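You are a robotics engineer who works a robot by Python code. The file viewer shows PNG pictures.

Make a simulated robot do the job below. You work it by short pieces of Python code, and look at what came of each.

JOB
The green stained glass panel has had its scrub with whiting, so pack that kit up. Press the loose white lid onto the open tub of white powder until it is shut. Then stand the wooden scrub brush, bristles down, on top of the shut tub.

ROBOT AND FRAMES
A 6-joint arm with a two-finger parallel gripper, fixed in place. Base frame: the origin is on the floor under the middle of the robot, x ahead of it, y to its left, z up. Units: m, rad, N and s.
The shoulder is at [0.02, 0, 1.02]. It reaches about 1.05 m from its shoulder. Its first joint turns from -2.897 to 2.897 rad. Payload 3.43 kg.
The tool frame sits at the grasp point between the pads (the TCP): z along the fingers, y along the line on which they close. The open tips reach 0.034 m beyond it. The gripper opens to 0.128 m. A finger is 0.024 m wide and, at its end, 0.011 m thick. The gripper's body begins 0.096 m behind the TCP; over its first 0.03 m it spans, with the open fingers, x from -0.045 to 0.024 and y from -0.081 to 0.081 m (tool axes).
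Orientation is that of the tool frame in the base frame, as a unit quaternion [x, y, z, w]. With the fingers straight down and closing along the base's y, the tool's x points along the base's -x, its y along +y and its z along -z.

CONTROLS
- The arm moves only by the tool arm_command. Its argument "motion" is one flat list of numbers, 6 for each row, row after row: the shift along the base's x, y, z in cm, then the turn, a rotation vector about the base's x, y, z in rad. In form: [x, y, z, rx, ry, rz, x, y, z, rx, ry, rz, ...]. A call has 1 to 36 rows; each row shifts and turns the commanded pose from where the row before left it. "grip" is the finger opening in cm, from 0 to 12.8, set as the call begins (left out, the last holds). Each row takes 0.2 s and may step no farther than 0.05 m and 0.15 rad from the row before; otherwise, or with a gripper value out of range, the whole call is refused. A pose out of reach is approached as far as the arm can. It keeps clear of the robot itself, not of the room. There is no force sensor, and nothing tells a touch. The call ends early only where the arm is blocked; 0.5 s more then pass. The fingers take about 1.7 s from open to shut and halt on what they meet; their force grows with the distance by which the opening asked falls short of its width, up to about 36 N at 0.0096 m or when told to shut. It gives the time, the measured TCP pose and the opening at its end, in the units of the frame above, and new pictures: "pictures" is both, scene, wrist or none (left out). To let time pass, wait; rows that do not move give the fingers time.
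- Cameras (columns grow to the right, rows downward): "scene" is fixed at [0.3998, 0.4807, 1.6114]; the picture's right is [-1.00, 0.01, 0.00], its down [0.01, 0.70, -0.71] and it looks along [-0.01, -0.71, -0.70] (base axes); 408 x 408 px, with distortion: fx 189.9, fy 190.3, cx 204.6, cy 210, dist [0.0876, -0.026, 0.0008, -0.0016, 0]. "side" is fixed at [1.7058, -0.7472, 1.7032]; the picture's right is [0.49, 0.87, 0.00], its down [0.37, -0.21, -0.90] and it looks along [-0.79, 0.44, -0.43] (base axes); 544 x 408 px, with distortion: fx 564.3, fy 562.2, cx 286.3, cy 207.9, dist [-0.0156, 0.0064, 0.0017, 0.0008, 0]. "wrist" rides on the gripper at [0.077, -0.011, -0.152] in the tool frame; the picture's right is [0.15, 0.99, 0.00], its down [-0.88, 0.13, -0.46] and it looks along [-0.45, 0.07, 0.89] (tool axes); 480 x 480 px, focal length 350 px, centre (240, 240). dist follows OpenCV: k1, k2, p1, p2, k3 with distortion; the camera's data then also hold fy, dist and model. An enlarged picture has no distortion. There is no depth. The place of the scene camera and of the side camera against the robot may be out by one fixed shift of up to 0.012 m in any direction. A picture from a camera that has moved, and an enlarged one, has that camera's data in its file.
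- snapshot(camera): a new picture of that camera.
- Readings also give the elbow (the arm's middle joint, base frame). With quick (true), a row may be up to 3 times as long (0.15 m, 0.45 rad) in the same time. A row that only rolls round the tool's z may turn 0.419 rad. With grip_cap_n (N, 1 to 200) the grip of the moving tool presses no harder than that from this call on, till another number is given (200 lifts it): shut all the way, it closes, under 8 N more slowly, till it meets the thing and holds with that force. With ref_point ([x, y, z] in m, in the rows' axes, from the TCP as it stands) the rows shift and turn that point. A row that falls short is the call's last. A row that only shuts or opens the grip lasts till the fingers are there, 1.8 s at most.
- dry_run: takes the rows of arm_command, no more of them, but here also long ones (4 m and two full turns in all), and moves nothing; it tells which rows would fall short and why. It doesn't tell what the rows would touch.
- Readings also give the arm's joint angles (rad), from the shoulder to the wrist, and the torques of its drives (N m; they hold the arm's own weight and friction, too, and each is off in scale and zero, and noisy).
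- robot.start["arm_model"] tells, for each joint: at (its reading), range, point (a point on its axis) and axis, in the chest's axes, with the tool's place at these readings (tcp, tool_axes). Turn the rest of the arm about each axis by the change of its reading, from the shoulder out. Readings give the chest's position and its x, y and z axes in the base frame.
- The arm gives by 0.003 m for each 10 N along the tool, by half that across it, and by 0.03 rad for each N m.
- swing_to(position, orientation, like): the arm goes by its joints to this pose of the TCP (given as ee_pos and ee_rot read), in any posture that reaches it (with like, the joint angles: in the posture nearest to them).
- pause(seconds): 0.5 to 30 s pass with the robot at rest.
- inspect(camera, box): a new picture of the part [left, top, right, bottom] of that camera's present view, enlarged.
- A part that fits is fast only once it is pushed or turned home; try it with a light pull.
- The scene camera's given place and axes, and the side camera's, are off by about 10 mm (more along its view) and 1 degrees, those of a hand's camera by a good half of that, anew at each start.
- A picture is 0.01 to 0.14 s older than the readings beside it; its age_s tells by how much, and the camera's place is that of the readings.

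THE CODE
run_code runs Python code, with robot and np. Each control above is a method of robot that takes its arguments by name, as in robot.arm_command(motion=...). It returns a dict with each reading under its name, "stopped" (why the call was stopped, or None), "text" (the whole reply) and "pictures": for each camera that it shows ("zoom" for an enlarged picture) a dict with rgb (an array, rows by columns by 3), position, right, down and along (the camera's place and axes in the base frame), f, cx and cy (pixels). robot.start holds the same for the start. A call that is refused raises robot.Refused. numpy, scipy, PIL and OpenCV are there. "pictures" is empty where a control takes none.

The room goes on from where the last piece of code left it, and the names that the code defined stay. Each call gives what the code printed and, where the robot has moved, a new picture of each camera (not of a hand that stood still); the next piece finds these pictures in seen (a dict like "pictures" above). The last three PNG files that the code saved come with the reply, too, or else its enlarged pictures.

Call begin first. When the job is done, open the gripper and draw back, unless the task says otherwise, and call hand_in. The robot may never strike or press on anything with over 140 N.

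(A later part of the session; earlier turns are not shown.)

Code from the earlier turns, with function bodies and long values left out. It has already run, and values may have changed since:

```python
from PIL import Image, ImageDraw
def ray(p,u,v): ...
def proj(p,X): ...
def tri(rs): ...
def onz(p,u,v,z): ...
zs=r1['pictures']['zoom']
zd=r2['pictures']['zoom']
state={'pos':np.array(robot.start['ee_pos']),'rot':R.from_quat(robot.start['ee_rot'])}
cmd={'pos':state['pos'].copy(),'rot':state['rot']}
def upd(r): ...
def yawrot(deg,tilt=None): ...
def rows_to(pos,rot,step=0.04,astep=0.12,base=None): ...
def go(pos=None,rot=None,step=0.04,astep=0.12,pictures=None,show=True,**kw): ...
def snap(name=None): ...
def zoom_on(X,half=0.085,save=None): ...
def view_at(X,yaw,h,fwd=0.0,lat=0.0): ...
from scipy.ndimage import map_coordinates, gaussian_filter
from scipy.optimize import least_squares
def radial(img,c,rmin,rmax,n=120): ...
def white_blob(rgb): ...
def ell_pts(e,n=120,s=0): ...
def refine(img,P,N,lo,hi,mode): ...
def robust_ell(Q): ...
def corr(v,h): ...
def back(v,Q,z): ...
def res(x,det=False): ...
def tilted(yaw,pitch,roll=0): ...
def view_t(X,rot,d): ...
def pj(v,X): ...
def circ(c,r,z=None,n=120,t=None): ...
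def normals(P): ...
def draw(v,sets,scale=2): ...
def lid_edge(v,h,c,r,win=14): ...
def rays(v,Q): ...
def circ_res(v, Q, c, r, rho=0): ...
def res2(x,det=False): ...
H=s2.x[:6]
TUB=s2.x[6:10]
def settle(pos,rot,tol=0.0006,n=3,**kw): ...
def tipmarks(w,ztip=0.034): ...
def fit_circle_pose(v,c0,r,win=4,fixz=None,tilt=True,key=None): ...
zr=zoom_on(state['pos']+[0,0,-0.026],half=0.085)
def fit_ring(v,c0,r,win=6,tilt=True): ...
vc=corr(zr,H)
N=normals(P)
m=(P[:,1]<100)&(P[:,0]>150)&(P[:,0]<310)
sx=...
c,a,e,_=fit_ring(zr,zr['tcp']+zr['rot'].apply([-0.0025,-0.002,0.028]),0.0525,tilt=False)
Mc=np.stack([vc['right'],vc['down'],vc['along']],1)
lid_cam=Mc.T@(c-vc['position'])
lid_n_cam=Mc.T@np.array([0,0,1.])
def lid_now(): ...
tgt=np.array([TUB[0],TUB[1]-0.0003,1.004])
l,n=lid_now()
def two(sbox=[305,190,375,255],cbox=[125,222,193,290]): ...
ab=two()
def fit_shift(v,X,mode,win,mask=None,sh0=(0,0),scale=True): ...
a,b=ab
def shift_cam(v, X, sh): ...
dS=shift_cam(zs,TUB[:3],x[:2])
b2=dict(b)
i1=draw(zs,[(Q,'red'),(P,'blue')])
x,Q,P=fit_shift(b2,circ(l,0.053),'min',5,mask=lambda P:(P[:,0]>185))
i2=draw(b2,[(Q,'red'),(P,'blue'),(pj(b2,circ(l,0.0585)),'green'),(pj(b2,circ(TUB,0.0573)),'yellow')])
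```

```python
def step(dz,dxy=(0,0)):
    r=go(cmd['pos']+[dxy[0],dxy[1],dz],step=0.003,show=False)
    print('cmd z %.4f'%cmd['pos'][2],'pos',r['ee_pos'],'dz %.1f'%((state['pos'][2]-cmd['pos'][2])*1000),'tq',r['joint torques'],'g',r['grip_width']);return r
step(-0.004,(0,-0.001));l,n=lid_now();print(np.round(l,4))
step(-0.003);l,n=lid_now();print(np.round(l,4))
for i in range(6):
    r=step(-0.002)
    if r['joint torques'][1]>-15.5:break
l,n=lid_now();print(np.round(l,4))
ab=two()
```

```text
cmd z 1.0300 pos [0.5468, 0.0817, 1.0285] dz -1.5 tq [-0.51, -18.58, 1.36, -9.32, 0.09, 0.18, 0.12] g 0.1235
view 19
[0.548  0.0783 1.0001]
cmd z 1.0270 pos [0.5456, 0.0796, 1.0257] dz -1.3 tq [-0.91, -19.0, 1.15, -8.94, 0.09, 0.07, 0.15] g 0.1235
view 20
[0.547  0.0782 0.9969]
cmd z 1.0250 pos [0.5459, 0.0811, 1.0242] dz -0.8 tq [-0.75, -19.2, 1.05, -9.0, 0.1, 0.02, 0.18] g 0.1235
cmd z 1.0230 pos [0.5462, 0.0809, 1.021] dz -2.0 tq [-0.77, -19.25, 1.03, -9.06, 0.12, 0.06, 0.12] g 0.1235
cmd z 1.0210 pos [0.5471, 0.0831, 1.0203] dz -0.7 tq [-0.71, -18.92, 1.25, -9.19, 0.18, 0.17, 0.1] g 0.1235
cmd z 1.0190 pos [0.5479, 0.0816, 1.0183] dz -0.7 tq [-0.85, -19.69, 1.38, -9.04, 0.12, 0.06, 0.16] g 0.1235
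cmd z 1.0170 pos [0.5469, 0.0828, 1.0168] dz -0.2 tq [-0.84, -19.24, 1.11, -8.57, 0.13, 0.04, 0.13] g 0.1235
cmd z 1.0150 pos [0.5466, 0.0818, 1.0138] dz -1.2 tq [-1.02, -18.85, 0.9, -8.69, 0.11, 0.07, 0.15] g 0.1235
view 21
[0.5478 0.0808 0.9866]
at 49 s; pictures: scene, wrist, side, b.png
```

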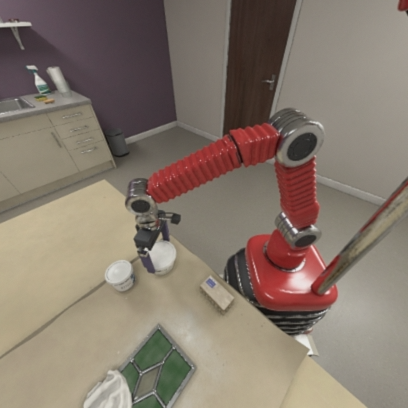

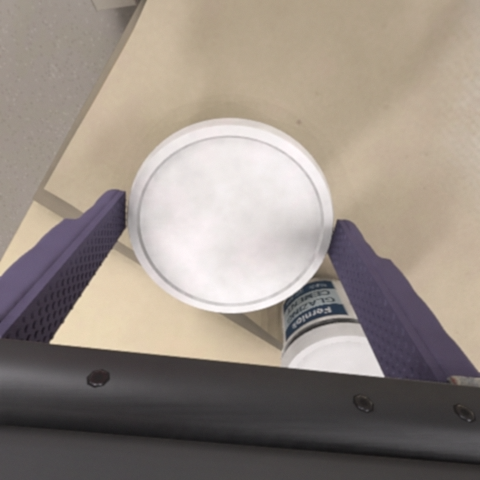

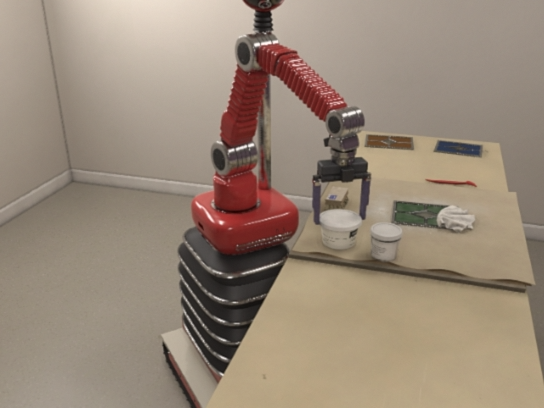

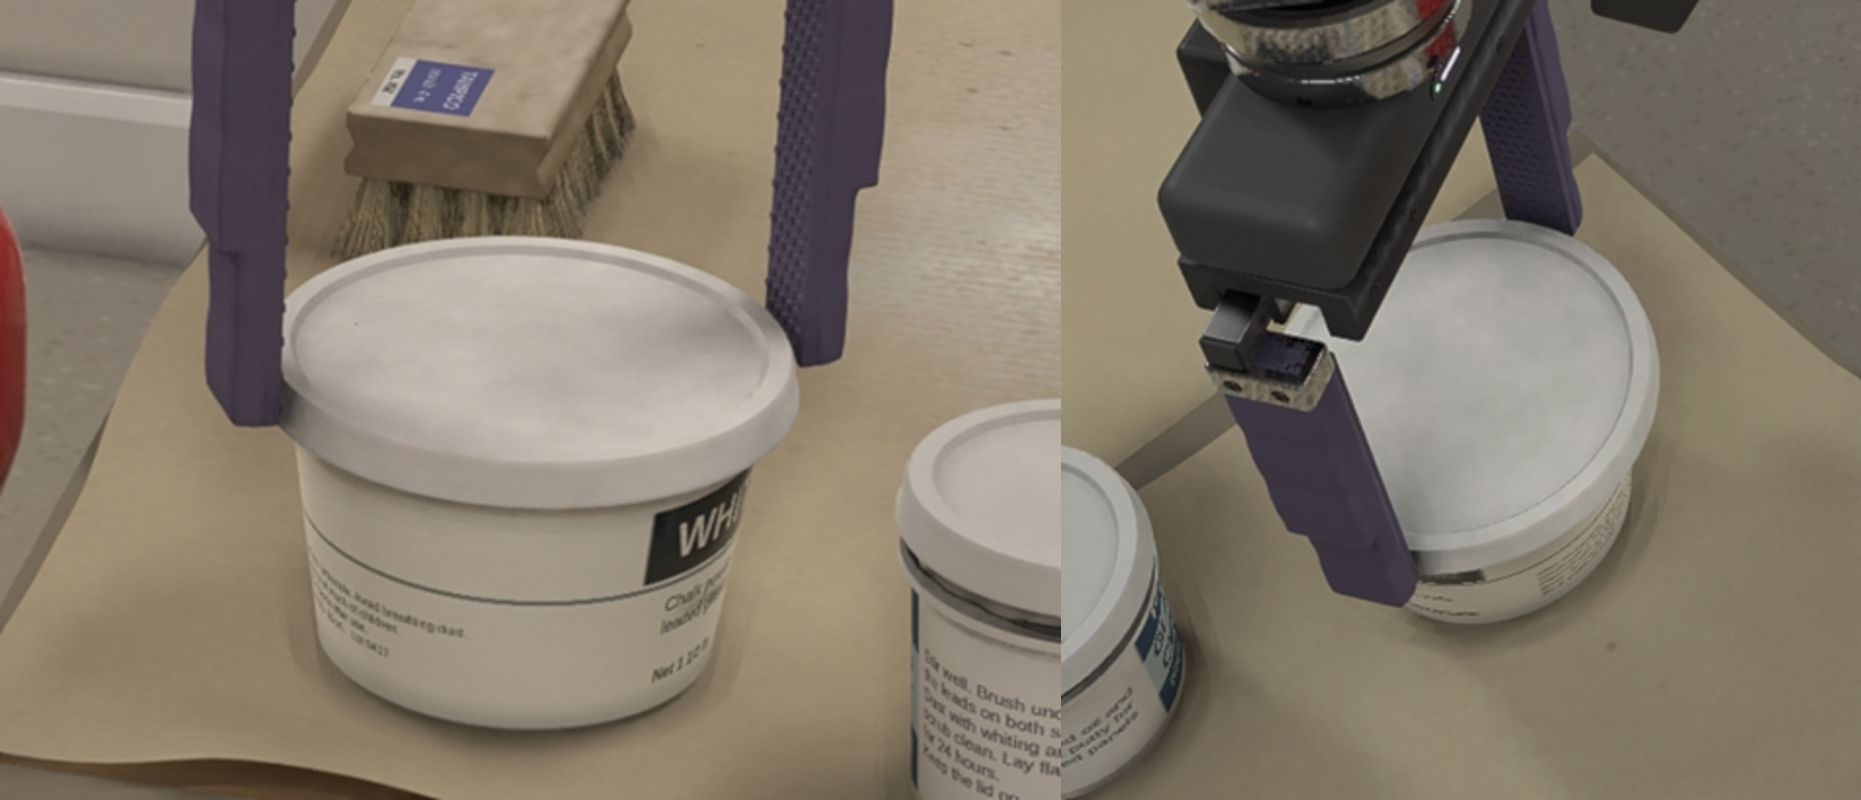

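```python
for i in range(6):
    r=step(-0.0015)
    if r['joint torques'][1]>-14.5:break
l,n=lid_now();print(np.round(l,4))
ab=two()
```

```text
cmd z 1.0135 pos [0.547, 0.0807, 1.014] dz 0.5 tq [-1.41, -17.48, 1.43, -8.08, 0.14, 0.15, 0.17] g 0.1235
cmd z 1.0120 pos [0.5472, 0.0817, 1.0144] dz 2.4 tq [0.27, -16.82, 1.61, -7.12, -0.26, -0.12, 0.18] g 0.1235
cmd z 1.0105 pos [0.5469, 0.0821, 1.014] dz 3.5 tq [-0.23, -14.64, 1.39, -4.99, 0.25, 0.26, 0.08] g 0.1232
cmd z 1.0090 pos [0.5468, 0.0811, 1.0123] dz 3.3 tq [-0.93, -14.01, 1.14, -4.31, 0.09, 0.27, 0.22] g 0.1234
view 22
[0.5474 0.0795 0.9841]
at 52 s; pictures: scene, wrist, side, b.png
```

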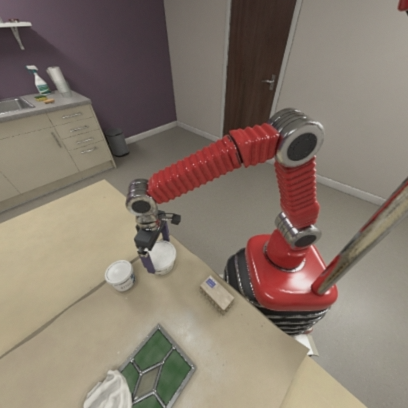

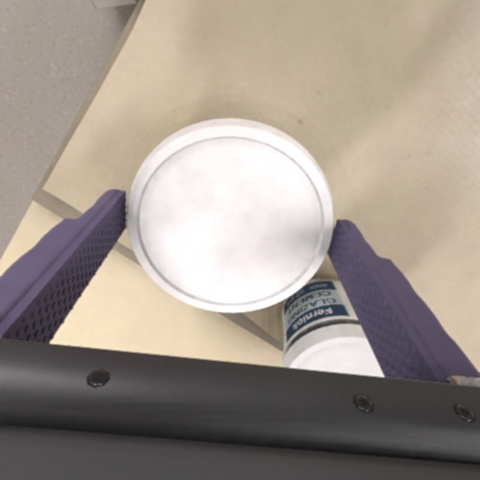

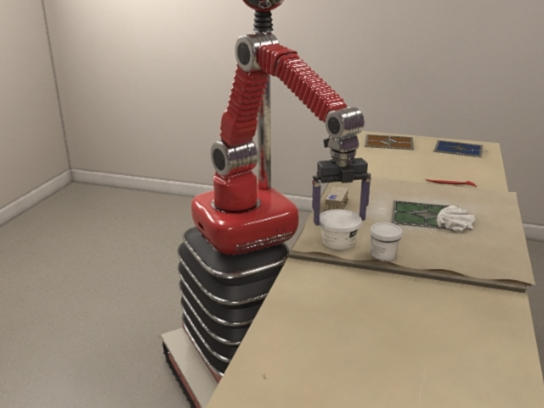

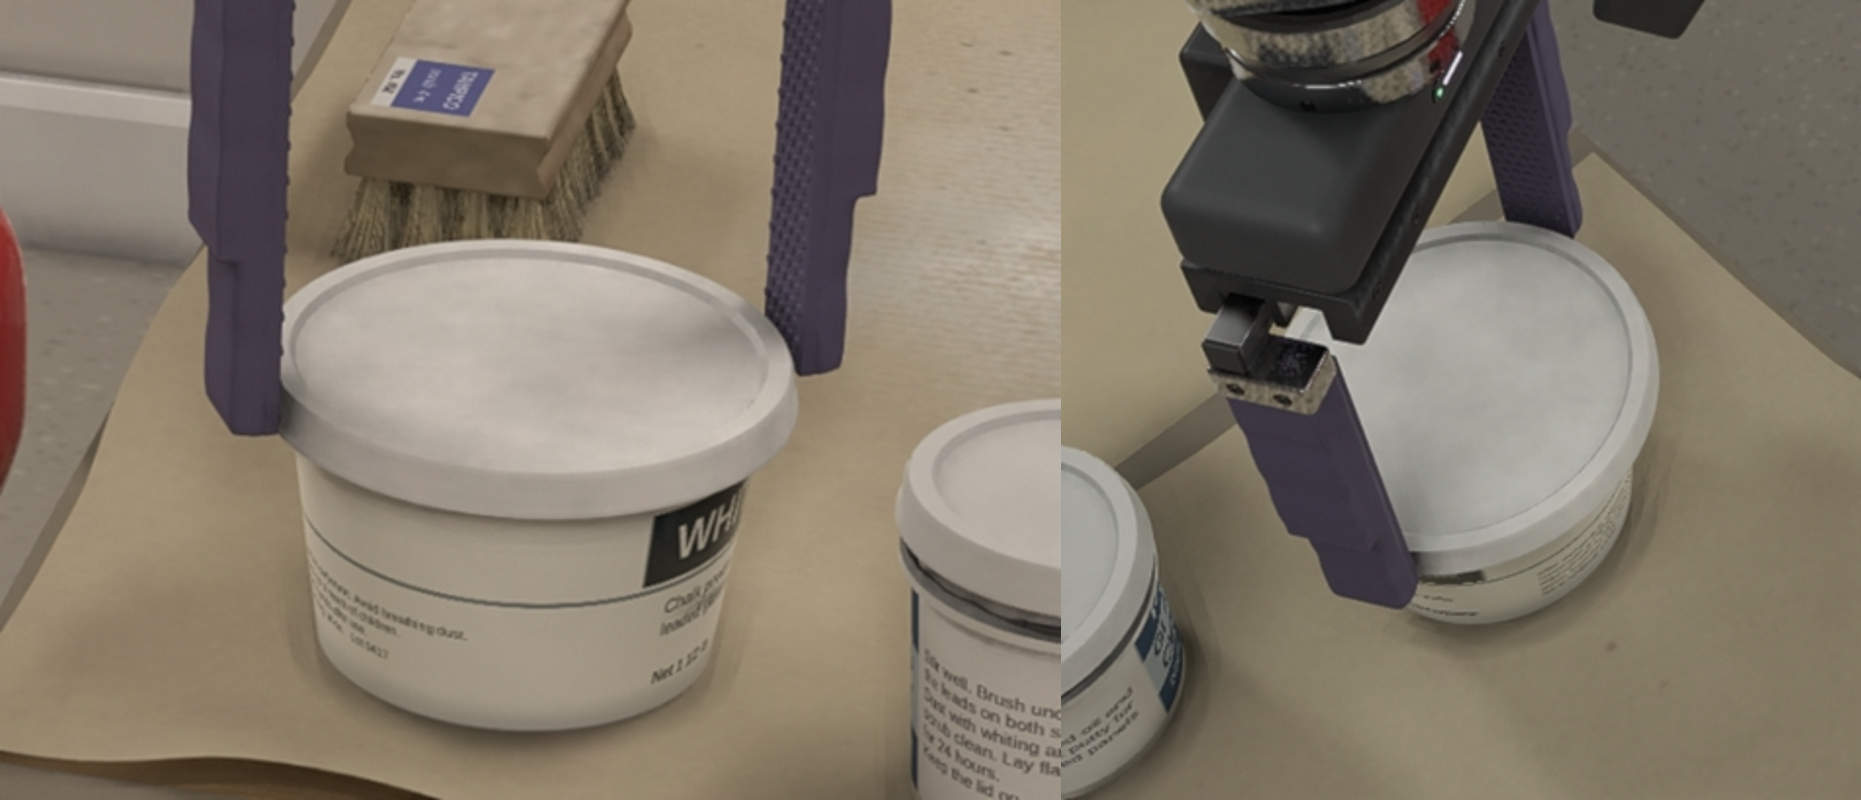

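```python
step(0.004)
r=upd(robot.arm_command(motion=[0]*6*4,grip=12.8));print(r['grip_width'],r['joint torques'])
go(cmd['pos']+[0,0,0.035],step=0.008)
z1=zoom_on([TUB[0],TUB[1],0.987],half=0.08)
for tl in(True,False):
    c,a_,e,Q=fit_ring(z1,[TUB[0],TUB[1],0.986],0.0525,tilt=tl);print(np.round(c,4),np.round(a_,4),round(e,2))
Image.fromarray(draw(z1,[(Q,'red')],1)).save('a.png')
ab_before=two()
```

```text
cmd z 1.0130 pos [0.5469, 0.0812, 1.0127] dz -0.3 tq [-0.41, -17.45, 1.28, -8.0, 0.19, -0.12, 0.12] g 0.1234
0.1279 [-0.86, -19.11, 1.26, -9.16, 0.12, 0.11, 0.13]
t 56.3 pos [0.5446, 0.0818, 1.0449] err mm [-2.5  2.3 -3.1] roterr [-0.0026 -0.0003 -0.004 ] grip 0.1279 tq [-0.81, -18.64, 0.99, -9.33, 0.09, 0.22, 0.12]
view 23
[0.5479 0.0805 0.9859] [-0.003   0.0007] 0.8
[0.5479 0.0804 0.9859] [-0.  0.] 0.79
at 56 s; pictures: scene, wrist, side, a.png, b.png
```

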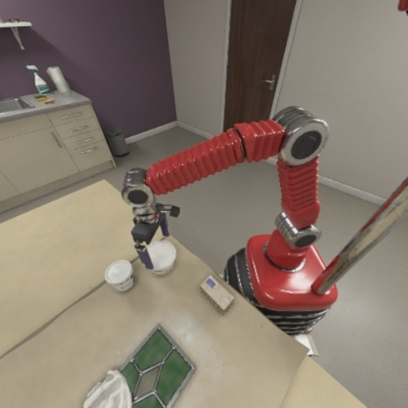

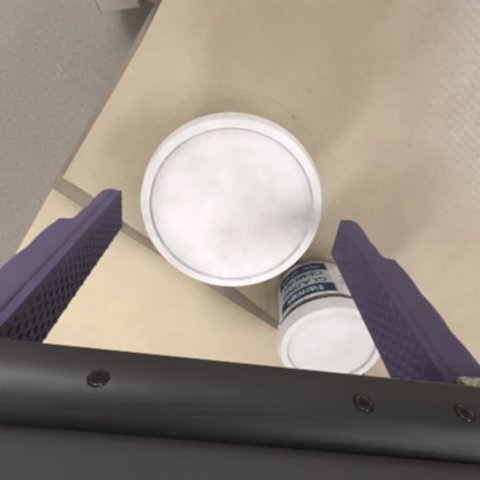

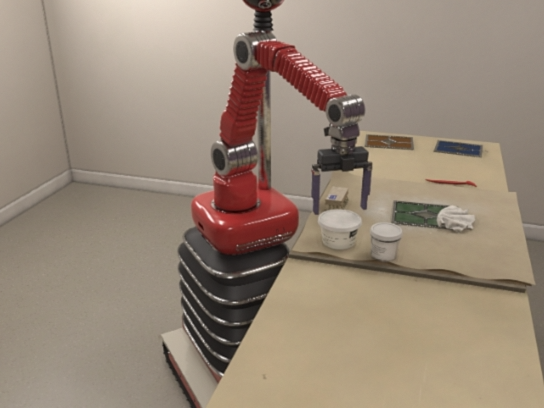

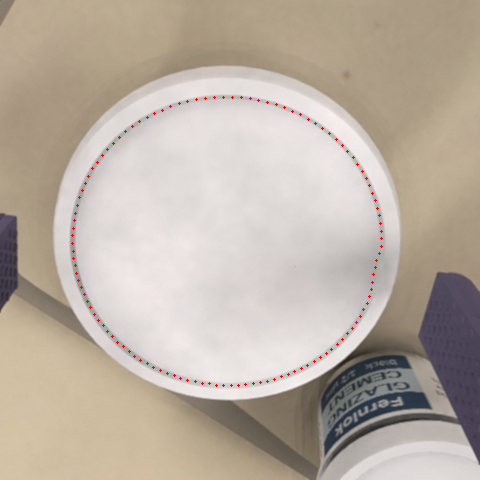

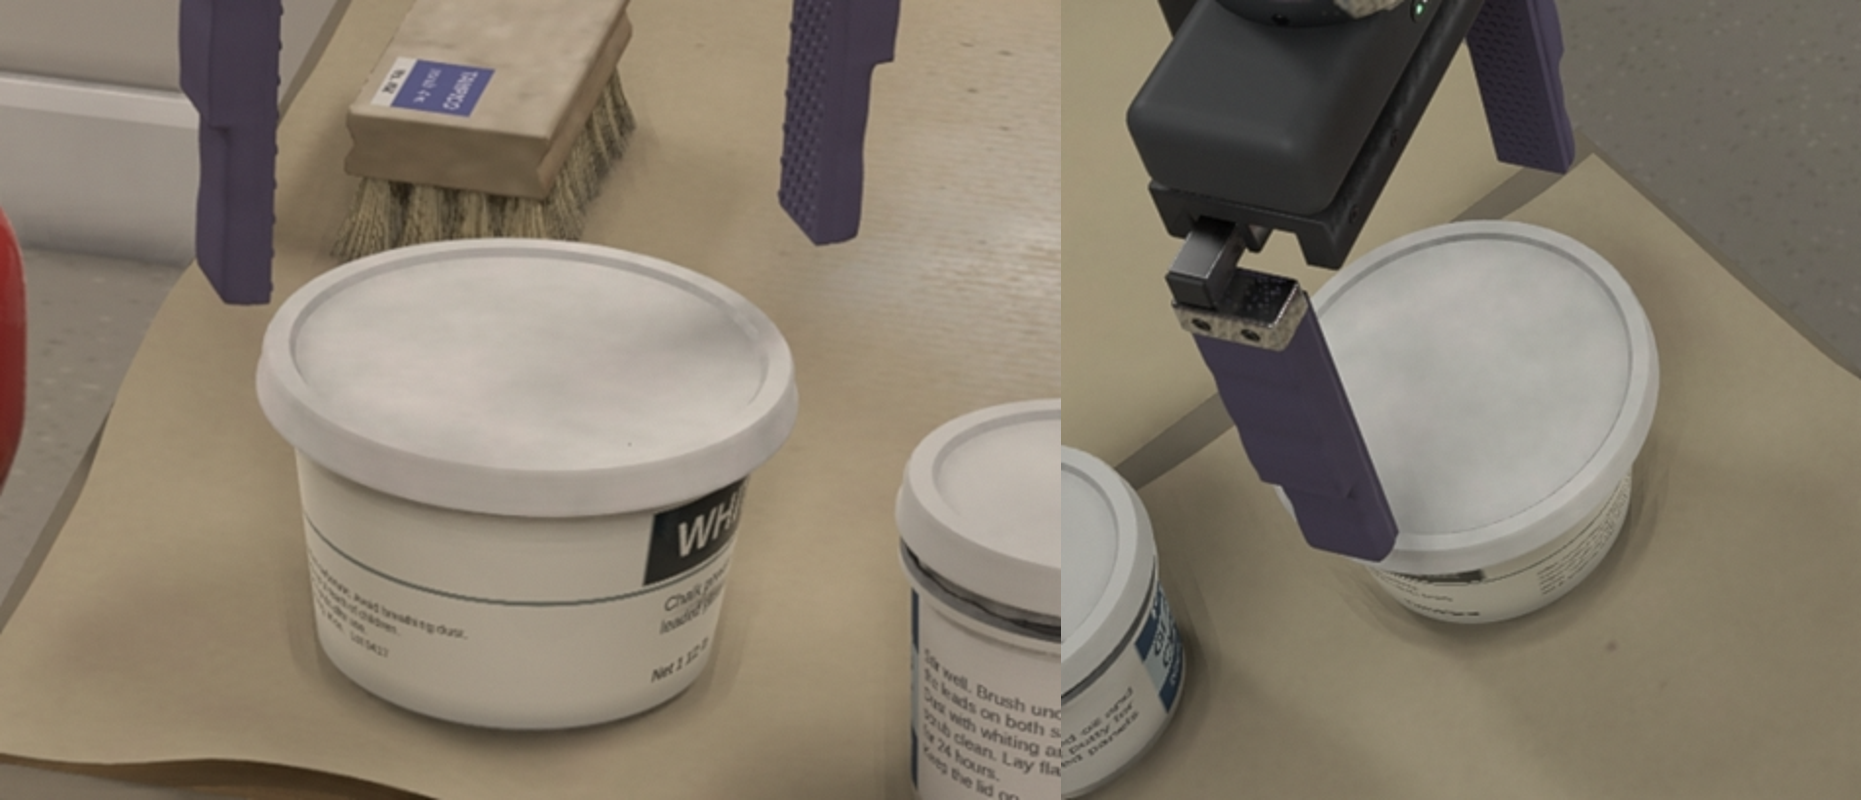

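```python
r=upd(robot.arm_command(motion=[0]*6,grip=4.0,grip_cap_n=200));print(r['grip_width'])
go([TUB[0]+0.001,TUB[1]-0.0015,1.028],step=0.008)
print(state['r']['grip_width'])
side_hist=[]
def side_zoom():
    return robot.inspect(camera='side',box=[305,190,375,255])['pictures']['zoom']
def edge_rows(v):
    g=gaussian_filter(v['rgb'].astype(float).mean(2),0.8)
    col=g[:,270:290].mean(1);d=np.gradient(col)
    k=255+np.argmin(d[255:280]);y=k+0.5*(d[k-1]-d[k+1])/(d[k-1]-2*d[k]+d[k+1])
    k=302+np.argmin(col[302:320]);y2=k+0.5*(col[k-1]-col[k+1])/(col[k-1]-2*col[k]+col[k+1])
    return round(y,2),round(y2,2)
print(edge_rows(ab_before[0]))
for i in range(9):
    r=step(-0.0025)
    F=(r['joint torques'][3]+9.2)/0.395
    v=side_zoom();side_hist.append(v);print('   F~%.0f'%F,edge_rows(v))
    if F>42:break
ab=two()
```

```text
0.0403
t 59.1 pos [0.547, 0.0794, 1.0262] err mm [-1.7  0.9 -1.8] roterr [-0.0024  0.0017 -0.004 ] grip 0.0403 tq [-0.53, -19.4, 1.23, -8.59, 0.21, 0.06, 0.09]
0.0403
(np.float64(264.18), np.float64(309.02))
cmd z 1.0255 pos [0.5459, 0.0808, 1.0242] dz -1.3 tq [-0.71, -19.29, 1.2, -8.94, 0.1, 0.05, 0.1] g 0.0403
   F~1 (np.float64(264.18), np.float64(309.01))
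cmd z 1.0230 pos [0.5454, 0.0795, 1.0223] dz -0.7 tq [-0.52, -17.64, 1.33, -9.02, 0.15, 0.1, 0.11] g 0.0403
   F~0 (np.float64(264.55), np.float64(309.56))
cmd z 1.0205 pos [0.5456, 0.0795, 1.022] dz 1.5 tq [-0.47, -15.69, 1.44, -7.12, 0.21, -0.37, 0.12] g 0.0402
   F~5 (np.float64(264.79), np.float64(309.68))
cmd z 1.0180 pos [0.5461, 0.0806, 1.0223] dz 4.3 tq [-0.93, -12.14, 1.16, -5.24, 0.01, -0.42, 0.17] g 0.0406
   F~10 (np.float64(265.24), np.float64(310.03))
cmd z 1.0155 pos [0.5461, 0.0806, 1.0221] dz 6.6 tq [-0.46, -10.11, 1.3, -3.0, 0.18, -0.92, 0.08] g 0.0406
   F~16 (np.float64(266.03), np.float64(310.85))
cmd z 1.0130 pos [0.5461, 0.0806, 1.022] dz 9.0 tq [-0.96, -7.41, 1.14, -1.67, 0.19, -1.11, 0.14] g 0.0406
   F~19 (np.float64(266.1), np.float64(311.04))
cmd z 1.0105 pos [0.5461, 0.0806, 1.022] dz 11.5 tq [-1.21, -3.56, 1.13, 0.41, 0.02, -1.28, 0.21] g 0.0406
   F~24 (np.float64(266.16), np.float64(311.09))
cmd z 1.0080 pos [0.5461, 0.0806, 1.0219] dz 13.9 tq [-0.71, -1.12, 1.21, 2.12, 0.03, -1.6, 0.14] g 0.0406
   F~29 (np.float64(266.19), np.float64(311.11))
cmd z 1.0055 pos [0.5462, 0.0806, 1.0219] dz 16.4 tq [-0.89, 1.2, 1.05, 3.78, 0.11, -1.77, 0.12] g 0.0406
   F~33 (np.float64(266.19), np.float64(311.12))
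at 63 s; pictures: scene, wrist, side, b.png
```

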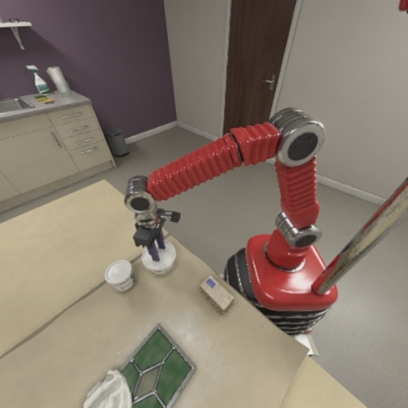

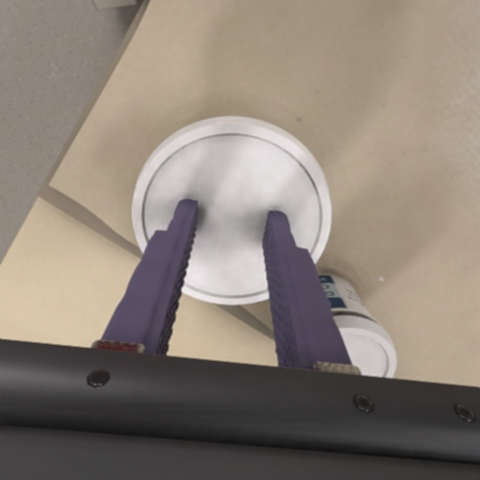

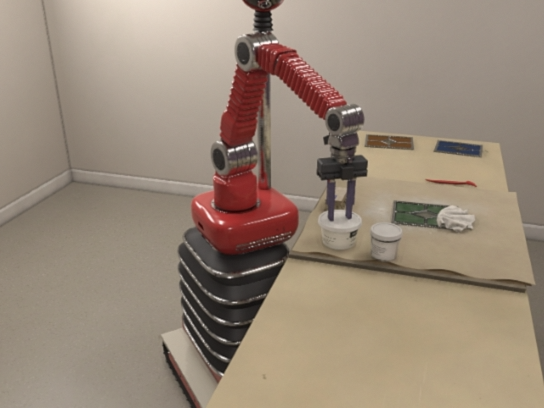

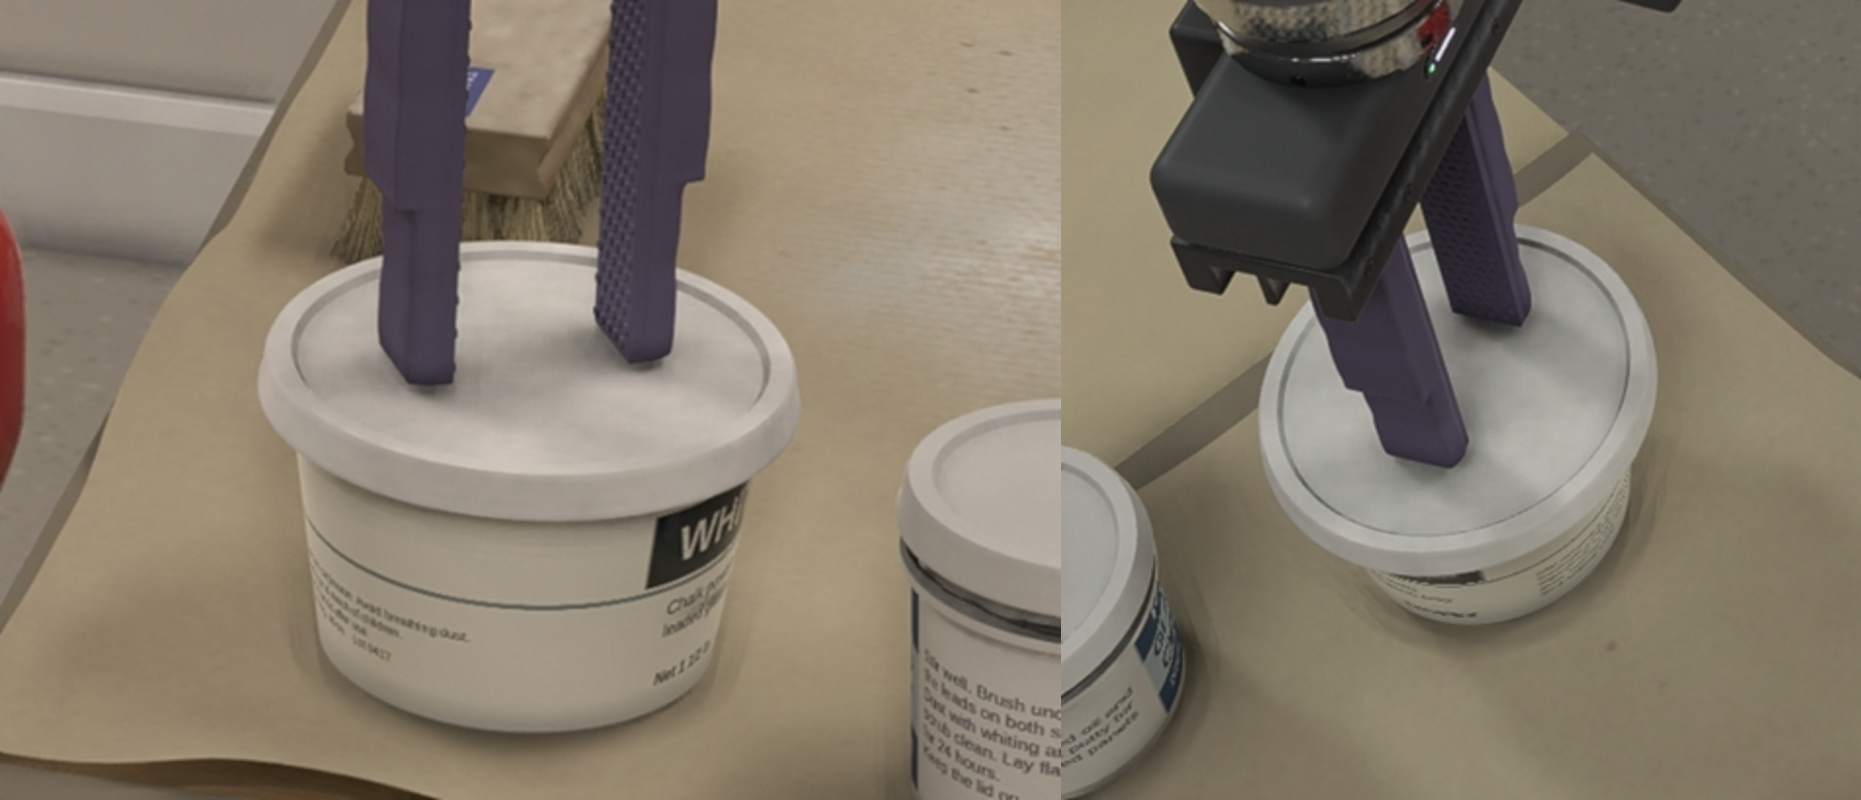

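```python
for i in range(2):
    r=step(-0.0025)
    v=side_zoom();print('   ',edge_rows(v))
upd(robot.pause(seconds=0.7));print(edge_rows(side_zoom()))
go([cmd['pos'][0],cmd['pos'][1],1.05],step=0.006)
print(edge_rows(side_zoom()))
r=upd(robot.arm_command(motion=[0]*6,grip=12.8));print(r['grip_width'])
z2=zoom_on([TUB[0],TUB[1],0.987],half=0.08)
for tl in(True,False):
    c,a_,e,Q=fit_ring(z2,[TUB[0],TUB[1],0.986],0.0525,tilt=tl);print(np.round(c,4),np.round(a_,4),round(e,2))
ab=two()
```

```text
cmd z 1.0030 pos [0.5462, 0.0806, 1.0218] dz 18.8 tq [-0.85, 3.61, 0.97, 4.85, 0.09, -1.87, 0.18] g 0.0406
    (np.float64(266.26), np.float64(311.15))
cmd z 1.0005 pos [0.5462, 0.0806, 1.0218] dz 21.3 tq [-0.68, 7.4, 1.09, 7.47, 0.08, -1.98, 0.15] g 0.0406
    (np.float64(266.28), np.float64(311.16))
(np.float64(266.31), np.float64(311.17))
t 67.1 pos [0.5477, 0.0801, 1.049] err mm [-1.   1.6 -1. ] roterr [-0.0007 -0.0005 -0.004 ] grip 0.0406 tq [-1.05, -18.27, 1.29, -9.18, 0.11, 0.09, 0.12]
(np.float64(265.22), np.float64(310.2))
0.1276
view 24
[0.549  0.0787 0.986 ] [-0.0026  0.0047] 0.39
[0.549  0.0786 0.9858] [-0.  0.] 0.4
at 69 s; pictures: scene, wrist, side, b.png
```

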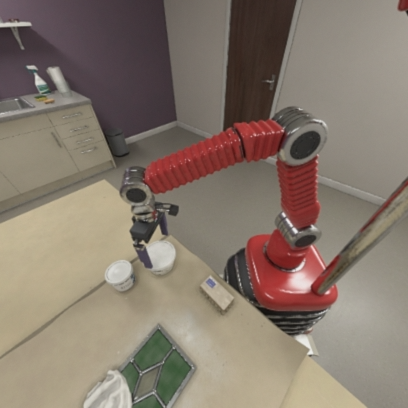

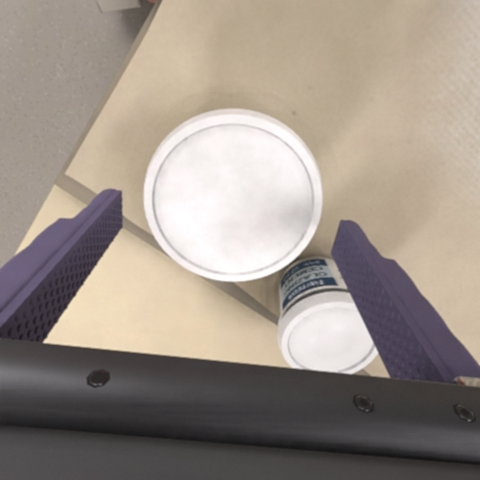

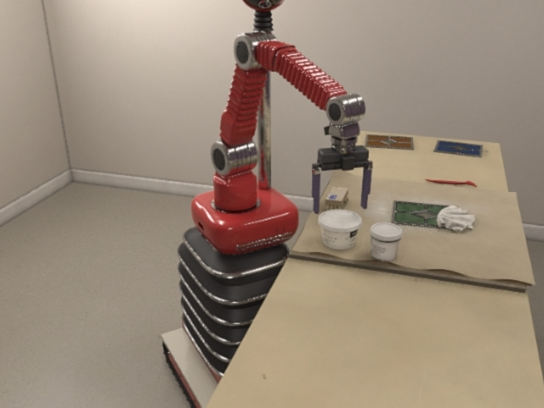

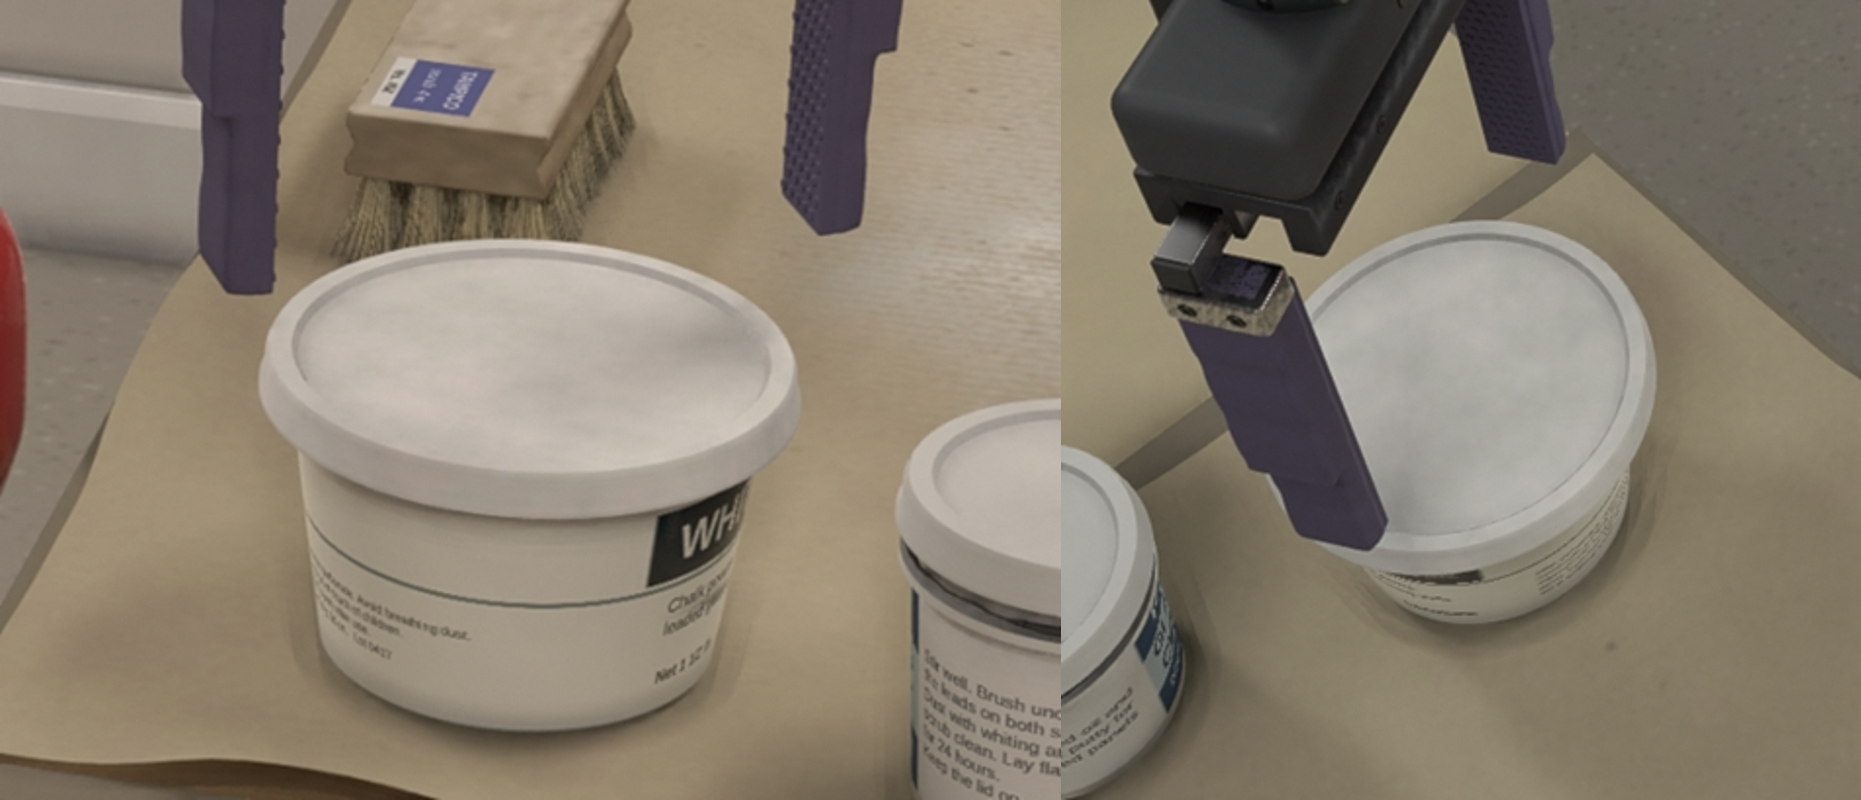

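```python
go([0.548,0.0793,1.030],step=0.008)
l,n=lid_now();print(np.round(l,4))
for i in range(6):
    r=step(-0.003)
    if r['joint torques'][3]>-7.3:print('touch');break
l,n=lid_now();print(np.round(l,4))
print(edge_rows(side_zoom()))
ab=two()
```

```text
t 69.8 pos [0.5475, 0.0813, 1.0275] err mm [-0.5  2.  -2.5] roterr [ 0.0018  0.0032 -0.004 ] grip 0.1276 tq [-0.89, -19.0, 1.24, -8.99, 0.09, 0.08, 0.15]
view 25
[0.5472 0.0795 0.9991]
cmd z 1.0270 pos [0.5482, 0.0817, 1.026] dz -1.0 tq [-1.14, -18.94, 1.3, -9.51, 0.02, 0.1, 0.14] g 0.1276
cmd z 1.0240 pos [0.5473, 0.0801, 1.0232] dz -0.8 tq [-0.84, -19.46, 1.2, -8.95, 0.11, 0.07, 0.15] g 0.1276
cmd z 1.0210 pos [0.5477, 0.0796, 1.02] dz -1.0 tq [-0.89, -19.13, 1.26, -8.8, 0.11, 0.01, 0.12] g 0.1276
cmd z 1.0180 pos [0.5458, 0.08, 1.0169] dz -1.1 tq [-0.71, -19.13, 1.23, -8.79, 0.09, 0.03, 0.13] g 0.1276
cmd z 1.0150 pos [0.5474, 0.0801, 1.0137] dz -1.3 tq [-0.8, -19.2, 1.1, -8.57, 0.13, 0.07, 0.14] g 0.1276
cmd z 1.0120 pos [0.5459, 0.0814, 1.0106] dz -1.4 tq [-0.7, -19.02, 1.25, -8.72, -0.02, 0.04, 0.14] g 0.1276
view 26
[0.5478 0.0792 0.9824]
(np.float64(265.22), np.float64(310.2))
at 73 s; pictures: scene, wrist, side, b.png
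```

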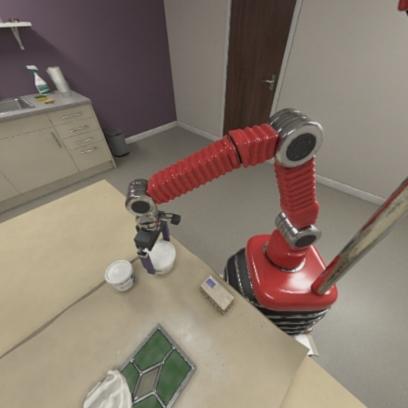

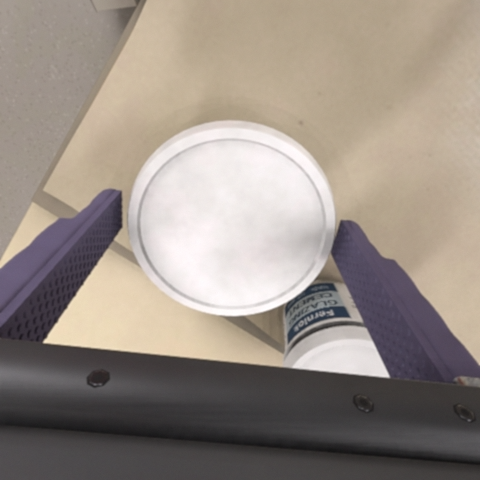

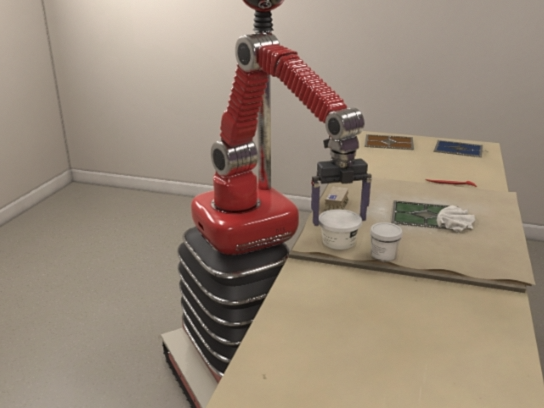

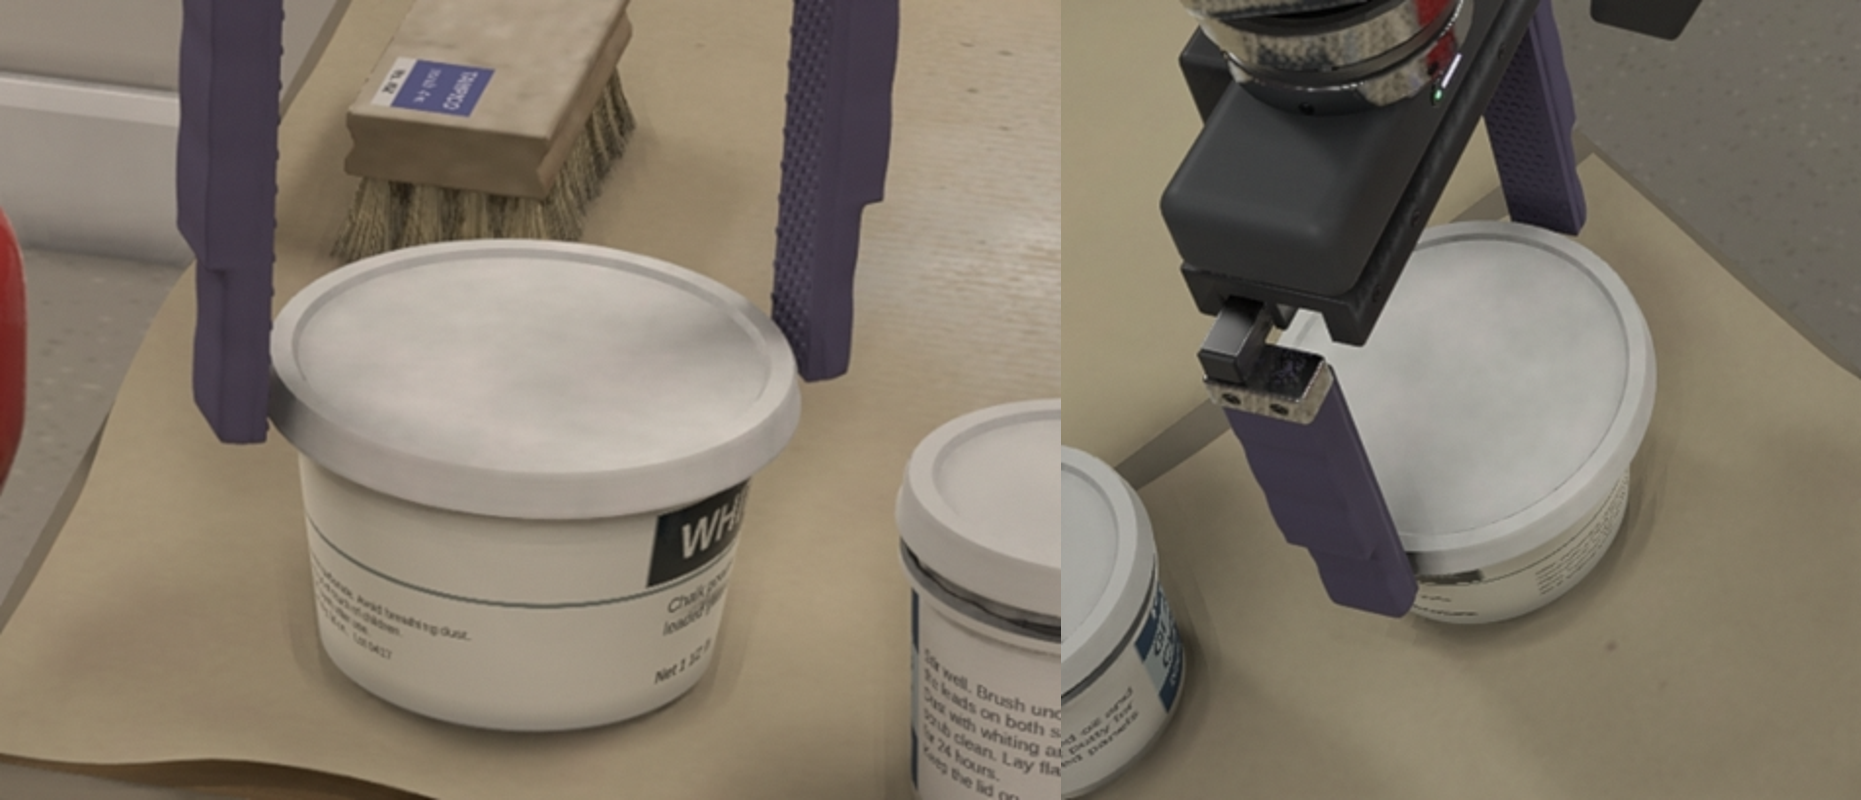

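```python
def edge_rows(v):
    g=gaussian_filter(v['rgb'].astype(float).mean(2),0.8)
    col=g[:,270:290].mean(1);d=np.gradient(col)
    k=245+np.argmin(d[245:280]);y=k+0.5*(d[k-1]-d[k+1])/(d[k-1]-2*d[k]+d[k+1])
    k=290+np.argmin(col[290:320]);y2=k+0.5*(col[k-1]-col[k+1])/(col[k-1]-2*col[k]+col[k+1])
    return round(float(y),2),round(float(y2),2)
r=upd(robot.arm_command(motion=[0]*6*6,grip=0,grip_cap_n=15));print(r['grip_width'],r['joint torques'],edge_rows(side_zoom()))
for i in range(4):
    r=step(0.0015);print('    ',edge_rows(side_zoom()))
ab=two()
```

```text
0.1235 [0.35, -18.16, 1.28, -8.17, -0.34, 0.16, 0.14] (266.03, 310.87)
cmd z 1.0135 pos [0.5466, 0.0803, 1.0114] dz -2.1 tq [-0.7, -20.48, 1.28, -10.5, -0.04, 0.14, 0.07] g 0.1235
     (265.98, 310.73)
cmd z 1.0150 pos [0.546, 0.0813, 1.01] dz -5.0 tq [-0.45, -21.57, 1.37, -11.28, 0.11, 0.17, 0.04] g 0.1235
     (264.29, 309.04)
cmd z 1.0165 pos [0.5466, 0.0811, 1.0142] dz -2.3 tq [-0.82, -22.25, 1.26, -10.95, 0.13, 0.08, 0.1] g 0.1235
     (261.09, 306.39)
cmd z 1.0180 pos [0.5463, 0.0811, 1.0166] dz -1.4 tq [-0.37, -22.17, 1.22, -11.28, 0.1, 0.18, 0.08] g 0.1235
     (256.93, 301.88)
at 77 s; pictures: scene, wrist, side, b.png
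```

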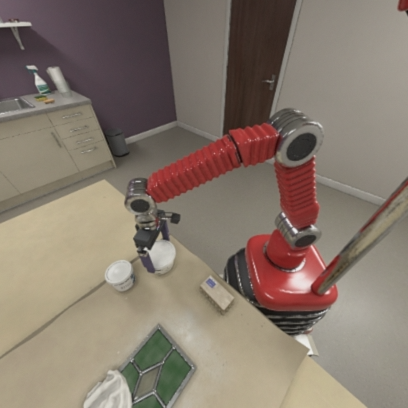

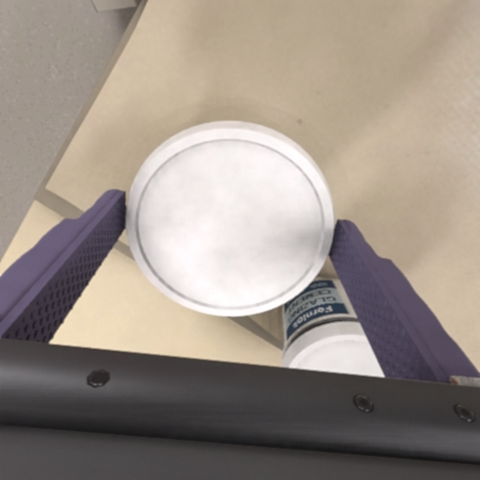

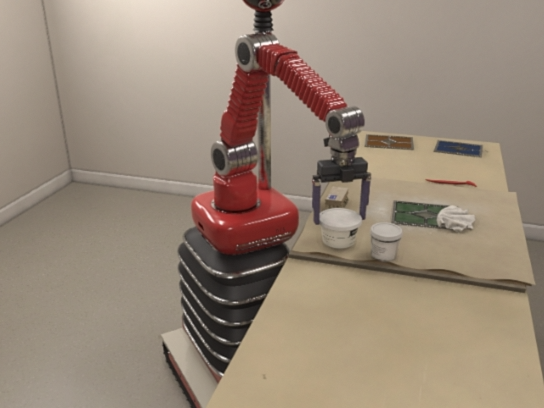

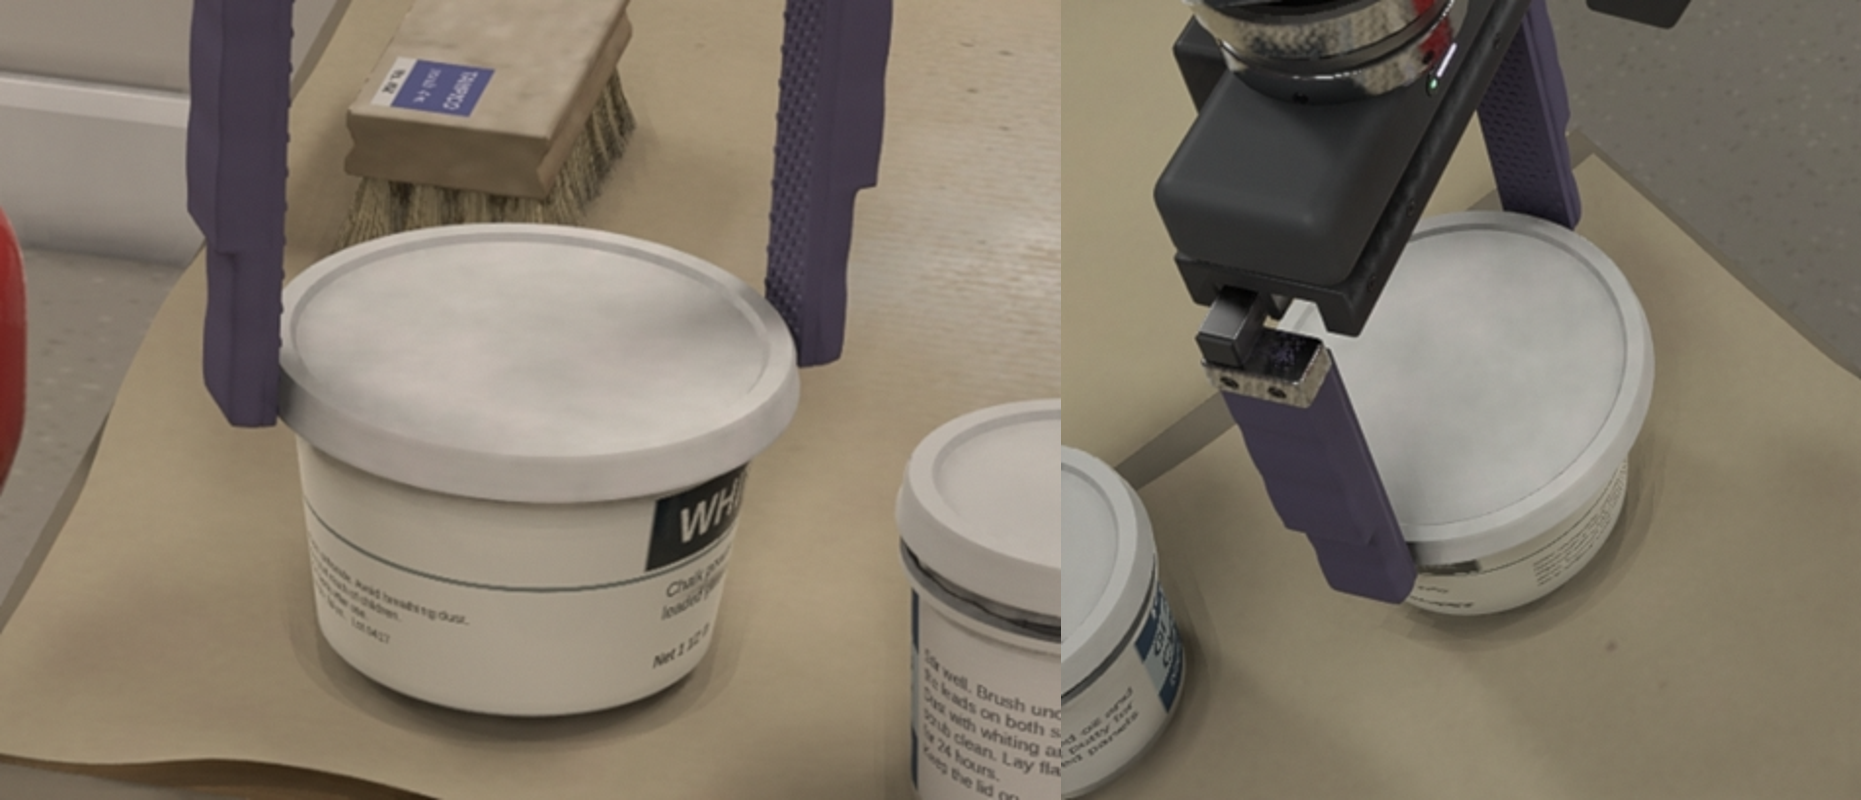

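```python
for i in range(4):
    r=step(-0.0015);print('    ',edge_rows(side_zoom()))
r=upd(robot.arm_command(motion=[0]*6*4,grip=12.8));print(r['grip_width'],edge_rows(side_zoom()))
go(cmd['pos']+[0,0,0.03],step=0.006)
go([cmd['pos'][0],cmd['pos'][1],1.10],step=0.03);print(edge_rows(side_zoom()))
B0=np.array([0.335,0.21,0.96])
go([0.36,0.20,1.12],yawrot(0))
bv=[zoom_on(B0,half=0.09)]
Image.fromarray(bv[0]['rgb']).save('a.png');print(state['r']['text'])
```

```text
cmd z 1.0165 pos [0.5478, 0.0809, 1.0137] dz -2.8 tq [-0.59, -22.45, 1.05, -11.17, 0.12, 0.12, 0.15] g 0.1235
     (260.61, 305.73)
cmd z 1.0150 pos [0.5471, 0.0804, 1.012] dz -3.0 tq [-0.8, -21.67, 1.33, -11.36, 0.09, 0.19, 0.13] g 0.1235
     (263.11, 308.06)
cmd z 1.0135 pos [0.5472, 0.0801, 1.0104] dz -3.1 tq [-0.55, -22.19, 1.22, -10.81, -0.04, 0.19, 0.16] g 0.1235
     (265.56, 310.44)
cmd z 1.0120 pos [0.5474, 0.0802, 1.0102] dz -1.8 tq [-0.42, -19.51, 1.21, -10.01, 0.07, -0.01, 0.19] g 0.1235
     (266.72, 311.5)
0.128 (266.62, 311.29)
t 82.3 pos [0.5481, 0.0808, 1.0392] err mm [ 0.1  1.5 -2.8] roterr [ 0.0018  0.0032 -0.004 ] grip 0.128 tq [-0.84, -18.58, 1.0, -9.28, 0.1, 0.19, 0.1]
t 83.1 pos [0.5477, 0.0808, 1.0986] err mm [-0.3  1.5 -1.4] roterr [ 0.0016  0.0012 -0.004 ] grip 0.128 tq [-0.62, -19.27, 1.18, -9.29, 0.1, 0.12, 0.15]
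(266.63, 311.29)
t 84.8 pos [0.3595, 0.1993, 1.1177] err mm [-0.5 -0.7 -2.3] roterr [-0.002  0.    -0.002] grip 0.128 tq [-0.64, -8.97, 1.11, -9.74, 0.13, 0.15, 0.14]
view 27
time: 84.8
ee_pos: [0.3595, 0.1993, 1.1177]
ee_rot: [0.001, 1.0, -0.001, 0.0]
grip_width: 0.128
joint angles: [-0.534, -0.119, 0.0, 1.913, -0.002, 1.347, 0.538]
joint torques: [-0.64, -8.97, 1.11, -9.74, 0.13, 0.15, 0.14]
elbow: [0.0149, -0.0024, 1.4184]
joints allow a turn about the tool's z of: [2.443, -3.491]
chest position: [-0.0, 0.0012, 1.0184]
chest axes: [[1.0, 0.0, -0.0002], [0.0, 1.0, 0.0], [0.0002, 0.0, 1.0]]
at 85 s; pictures: scene, wrist, side, a.png
```

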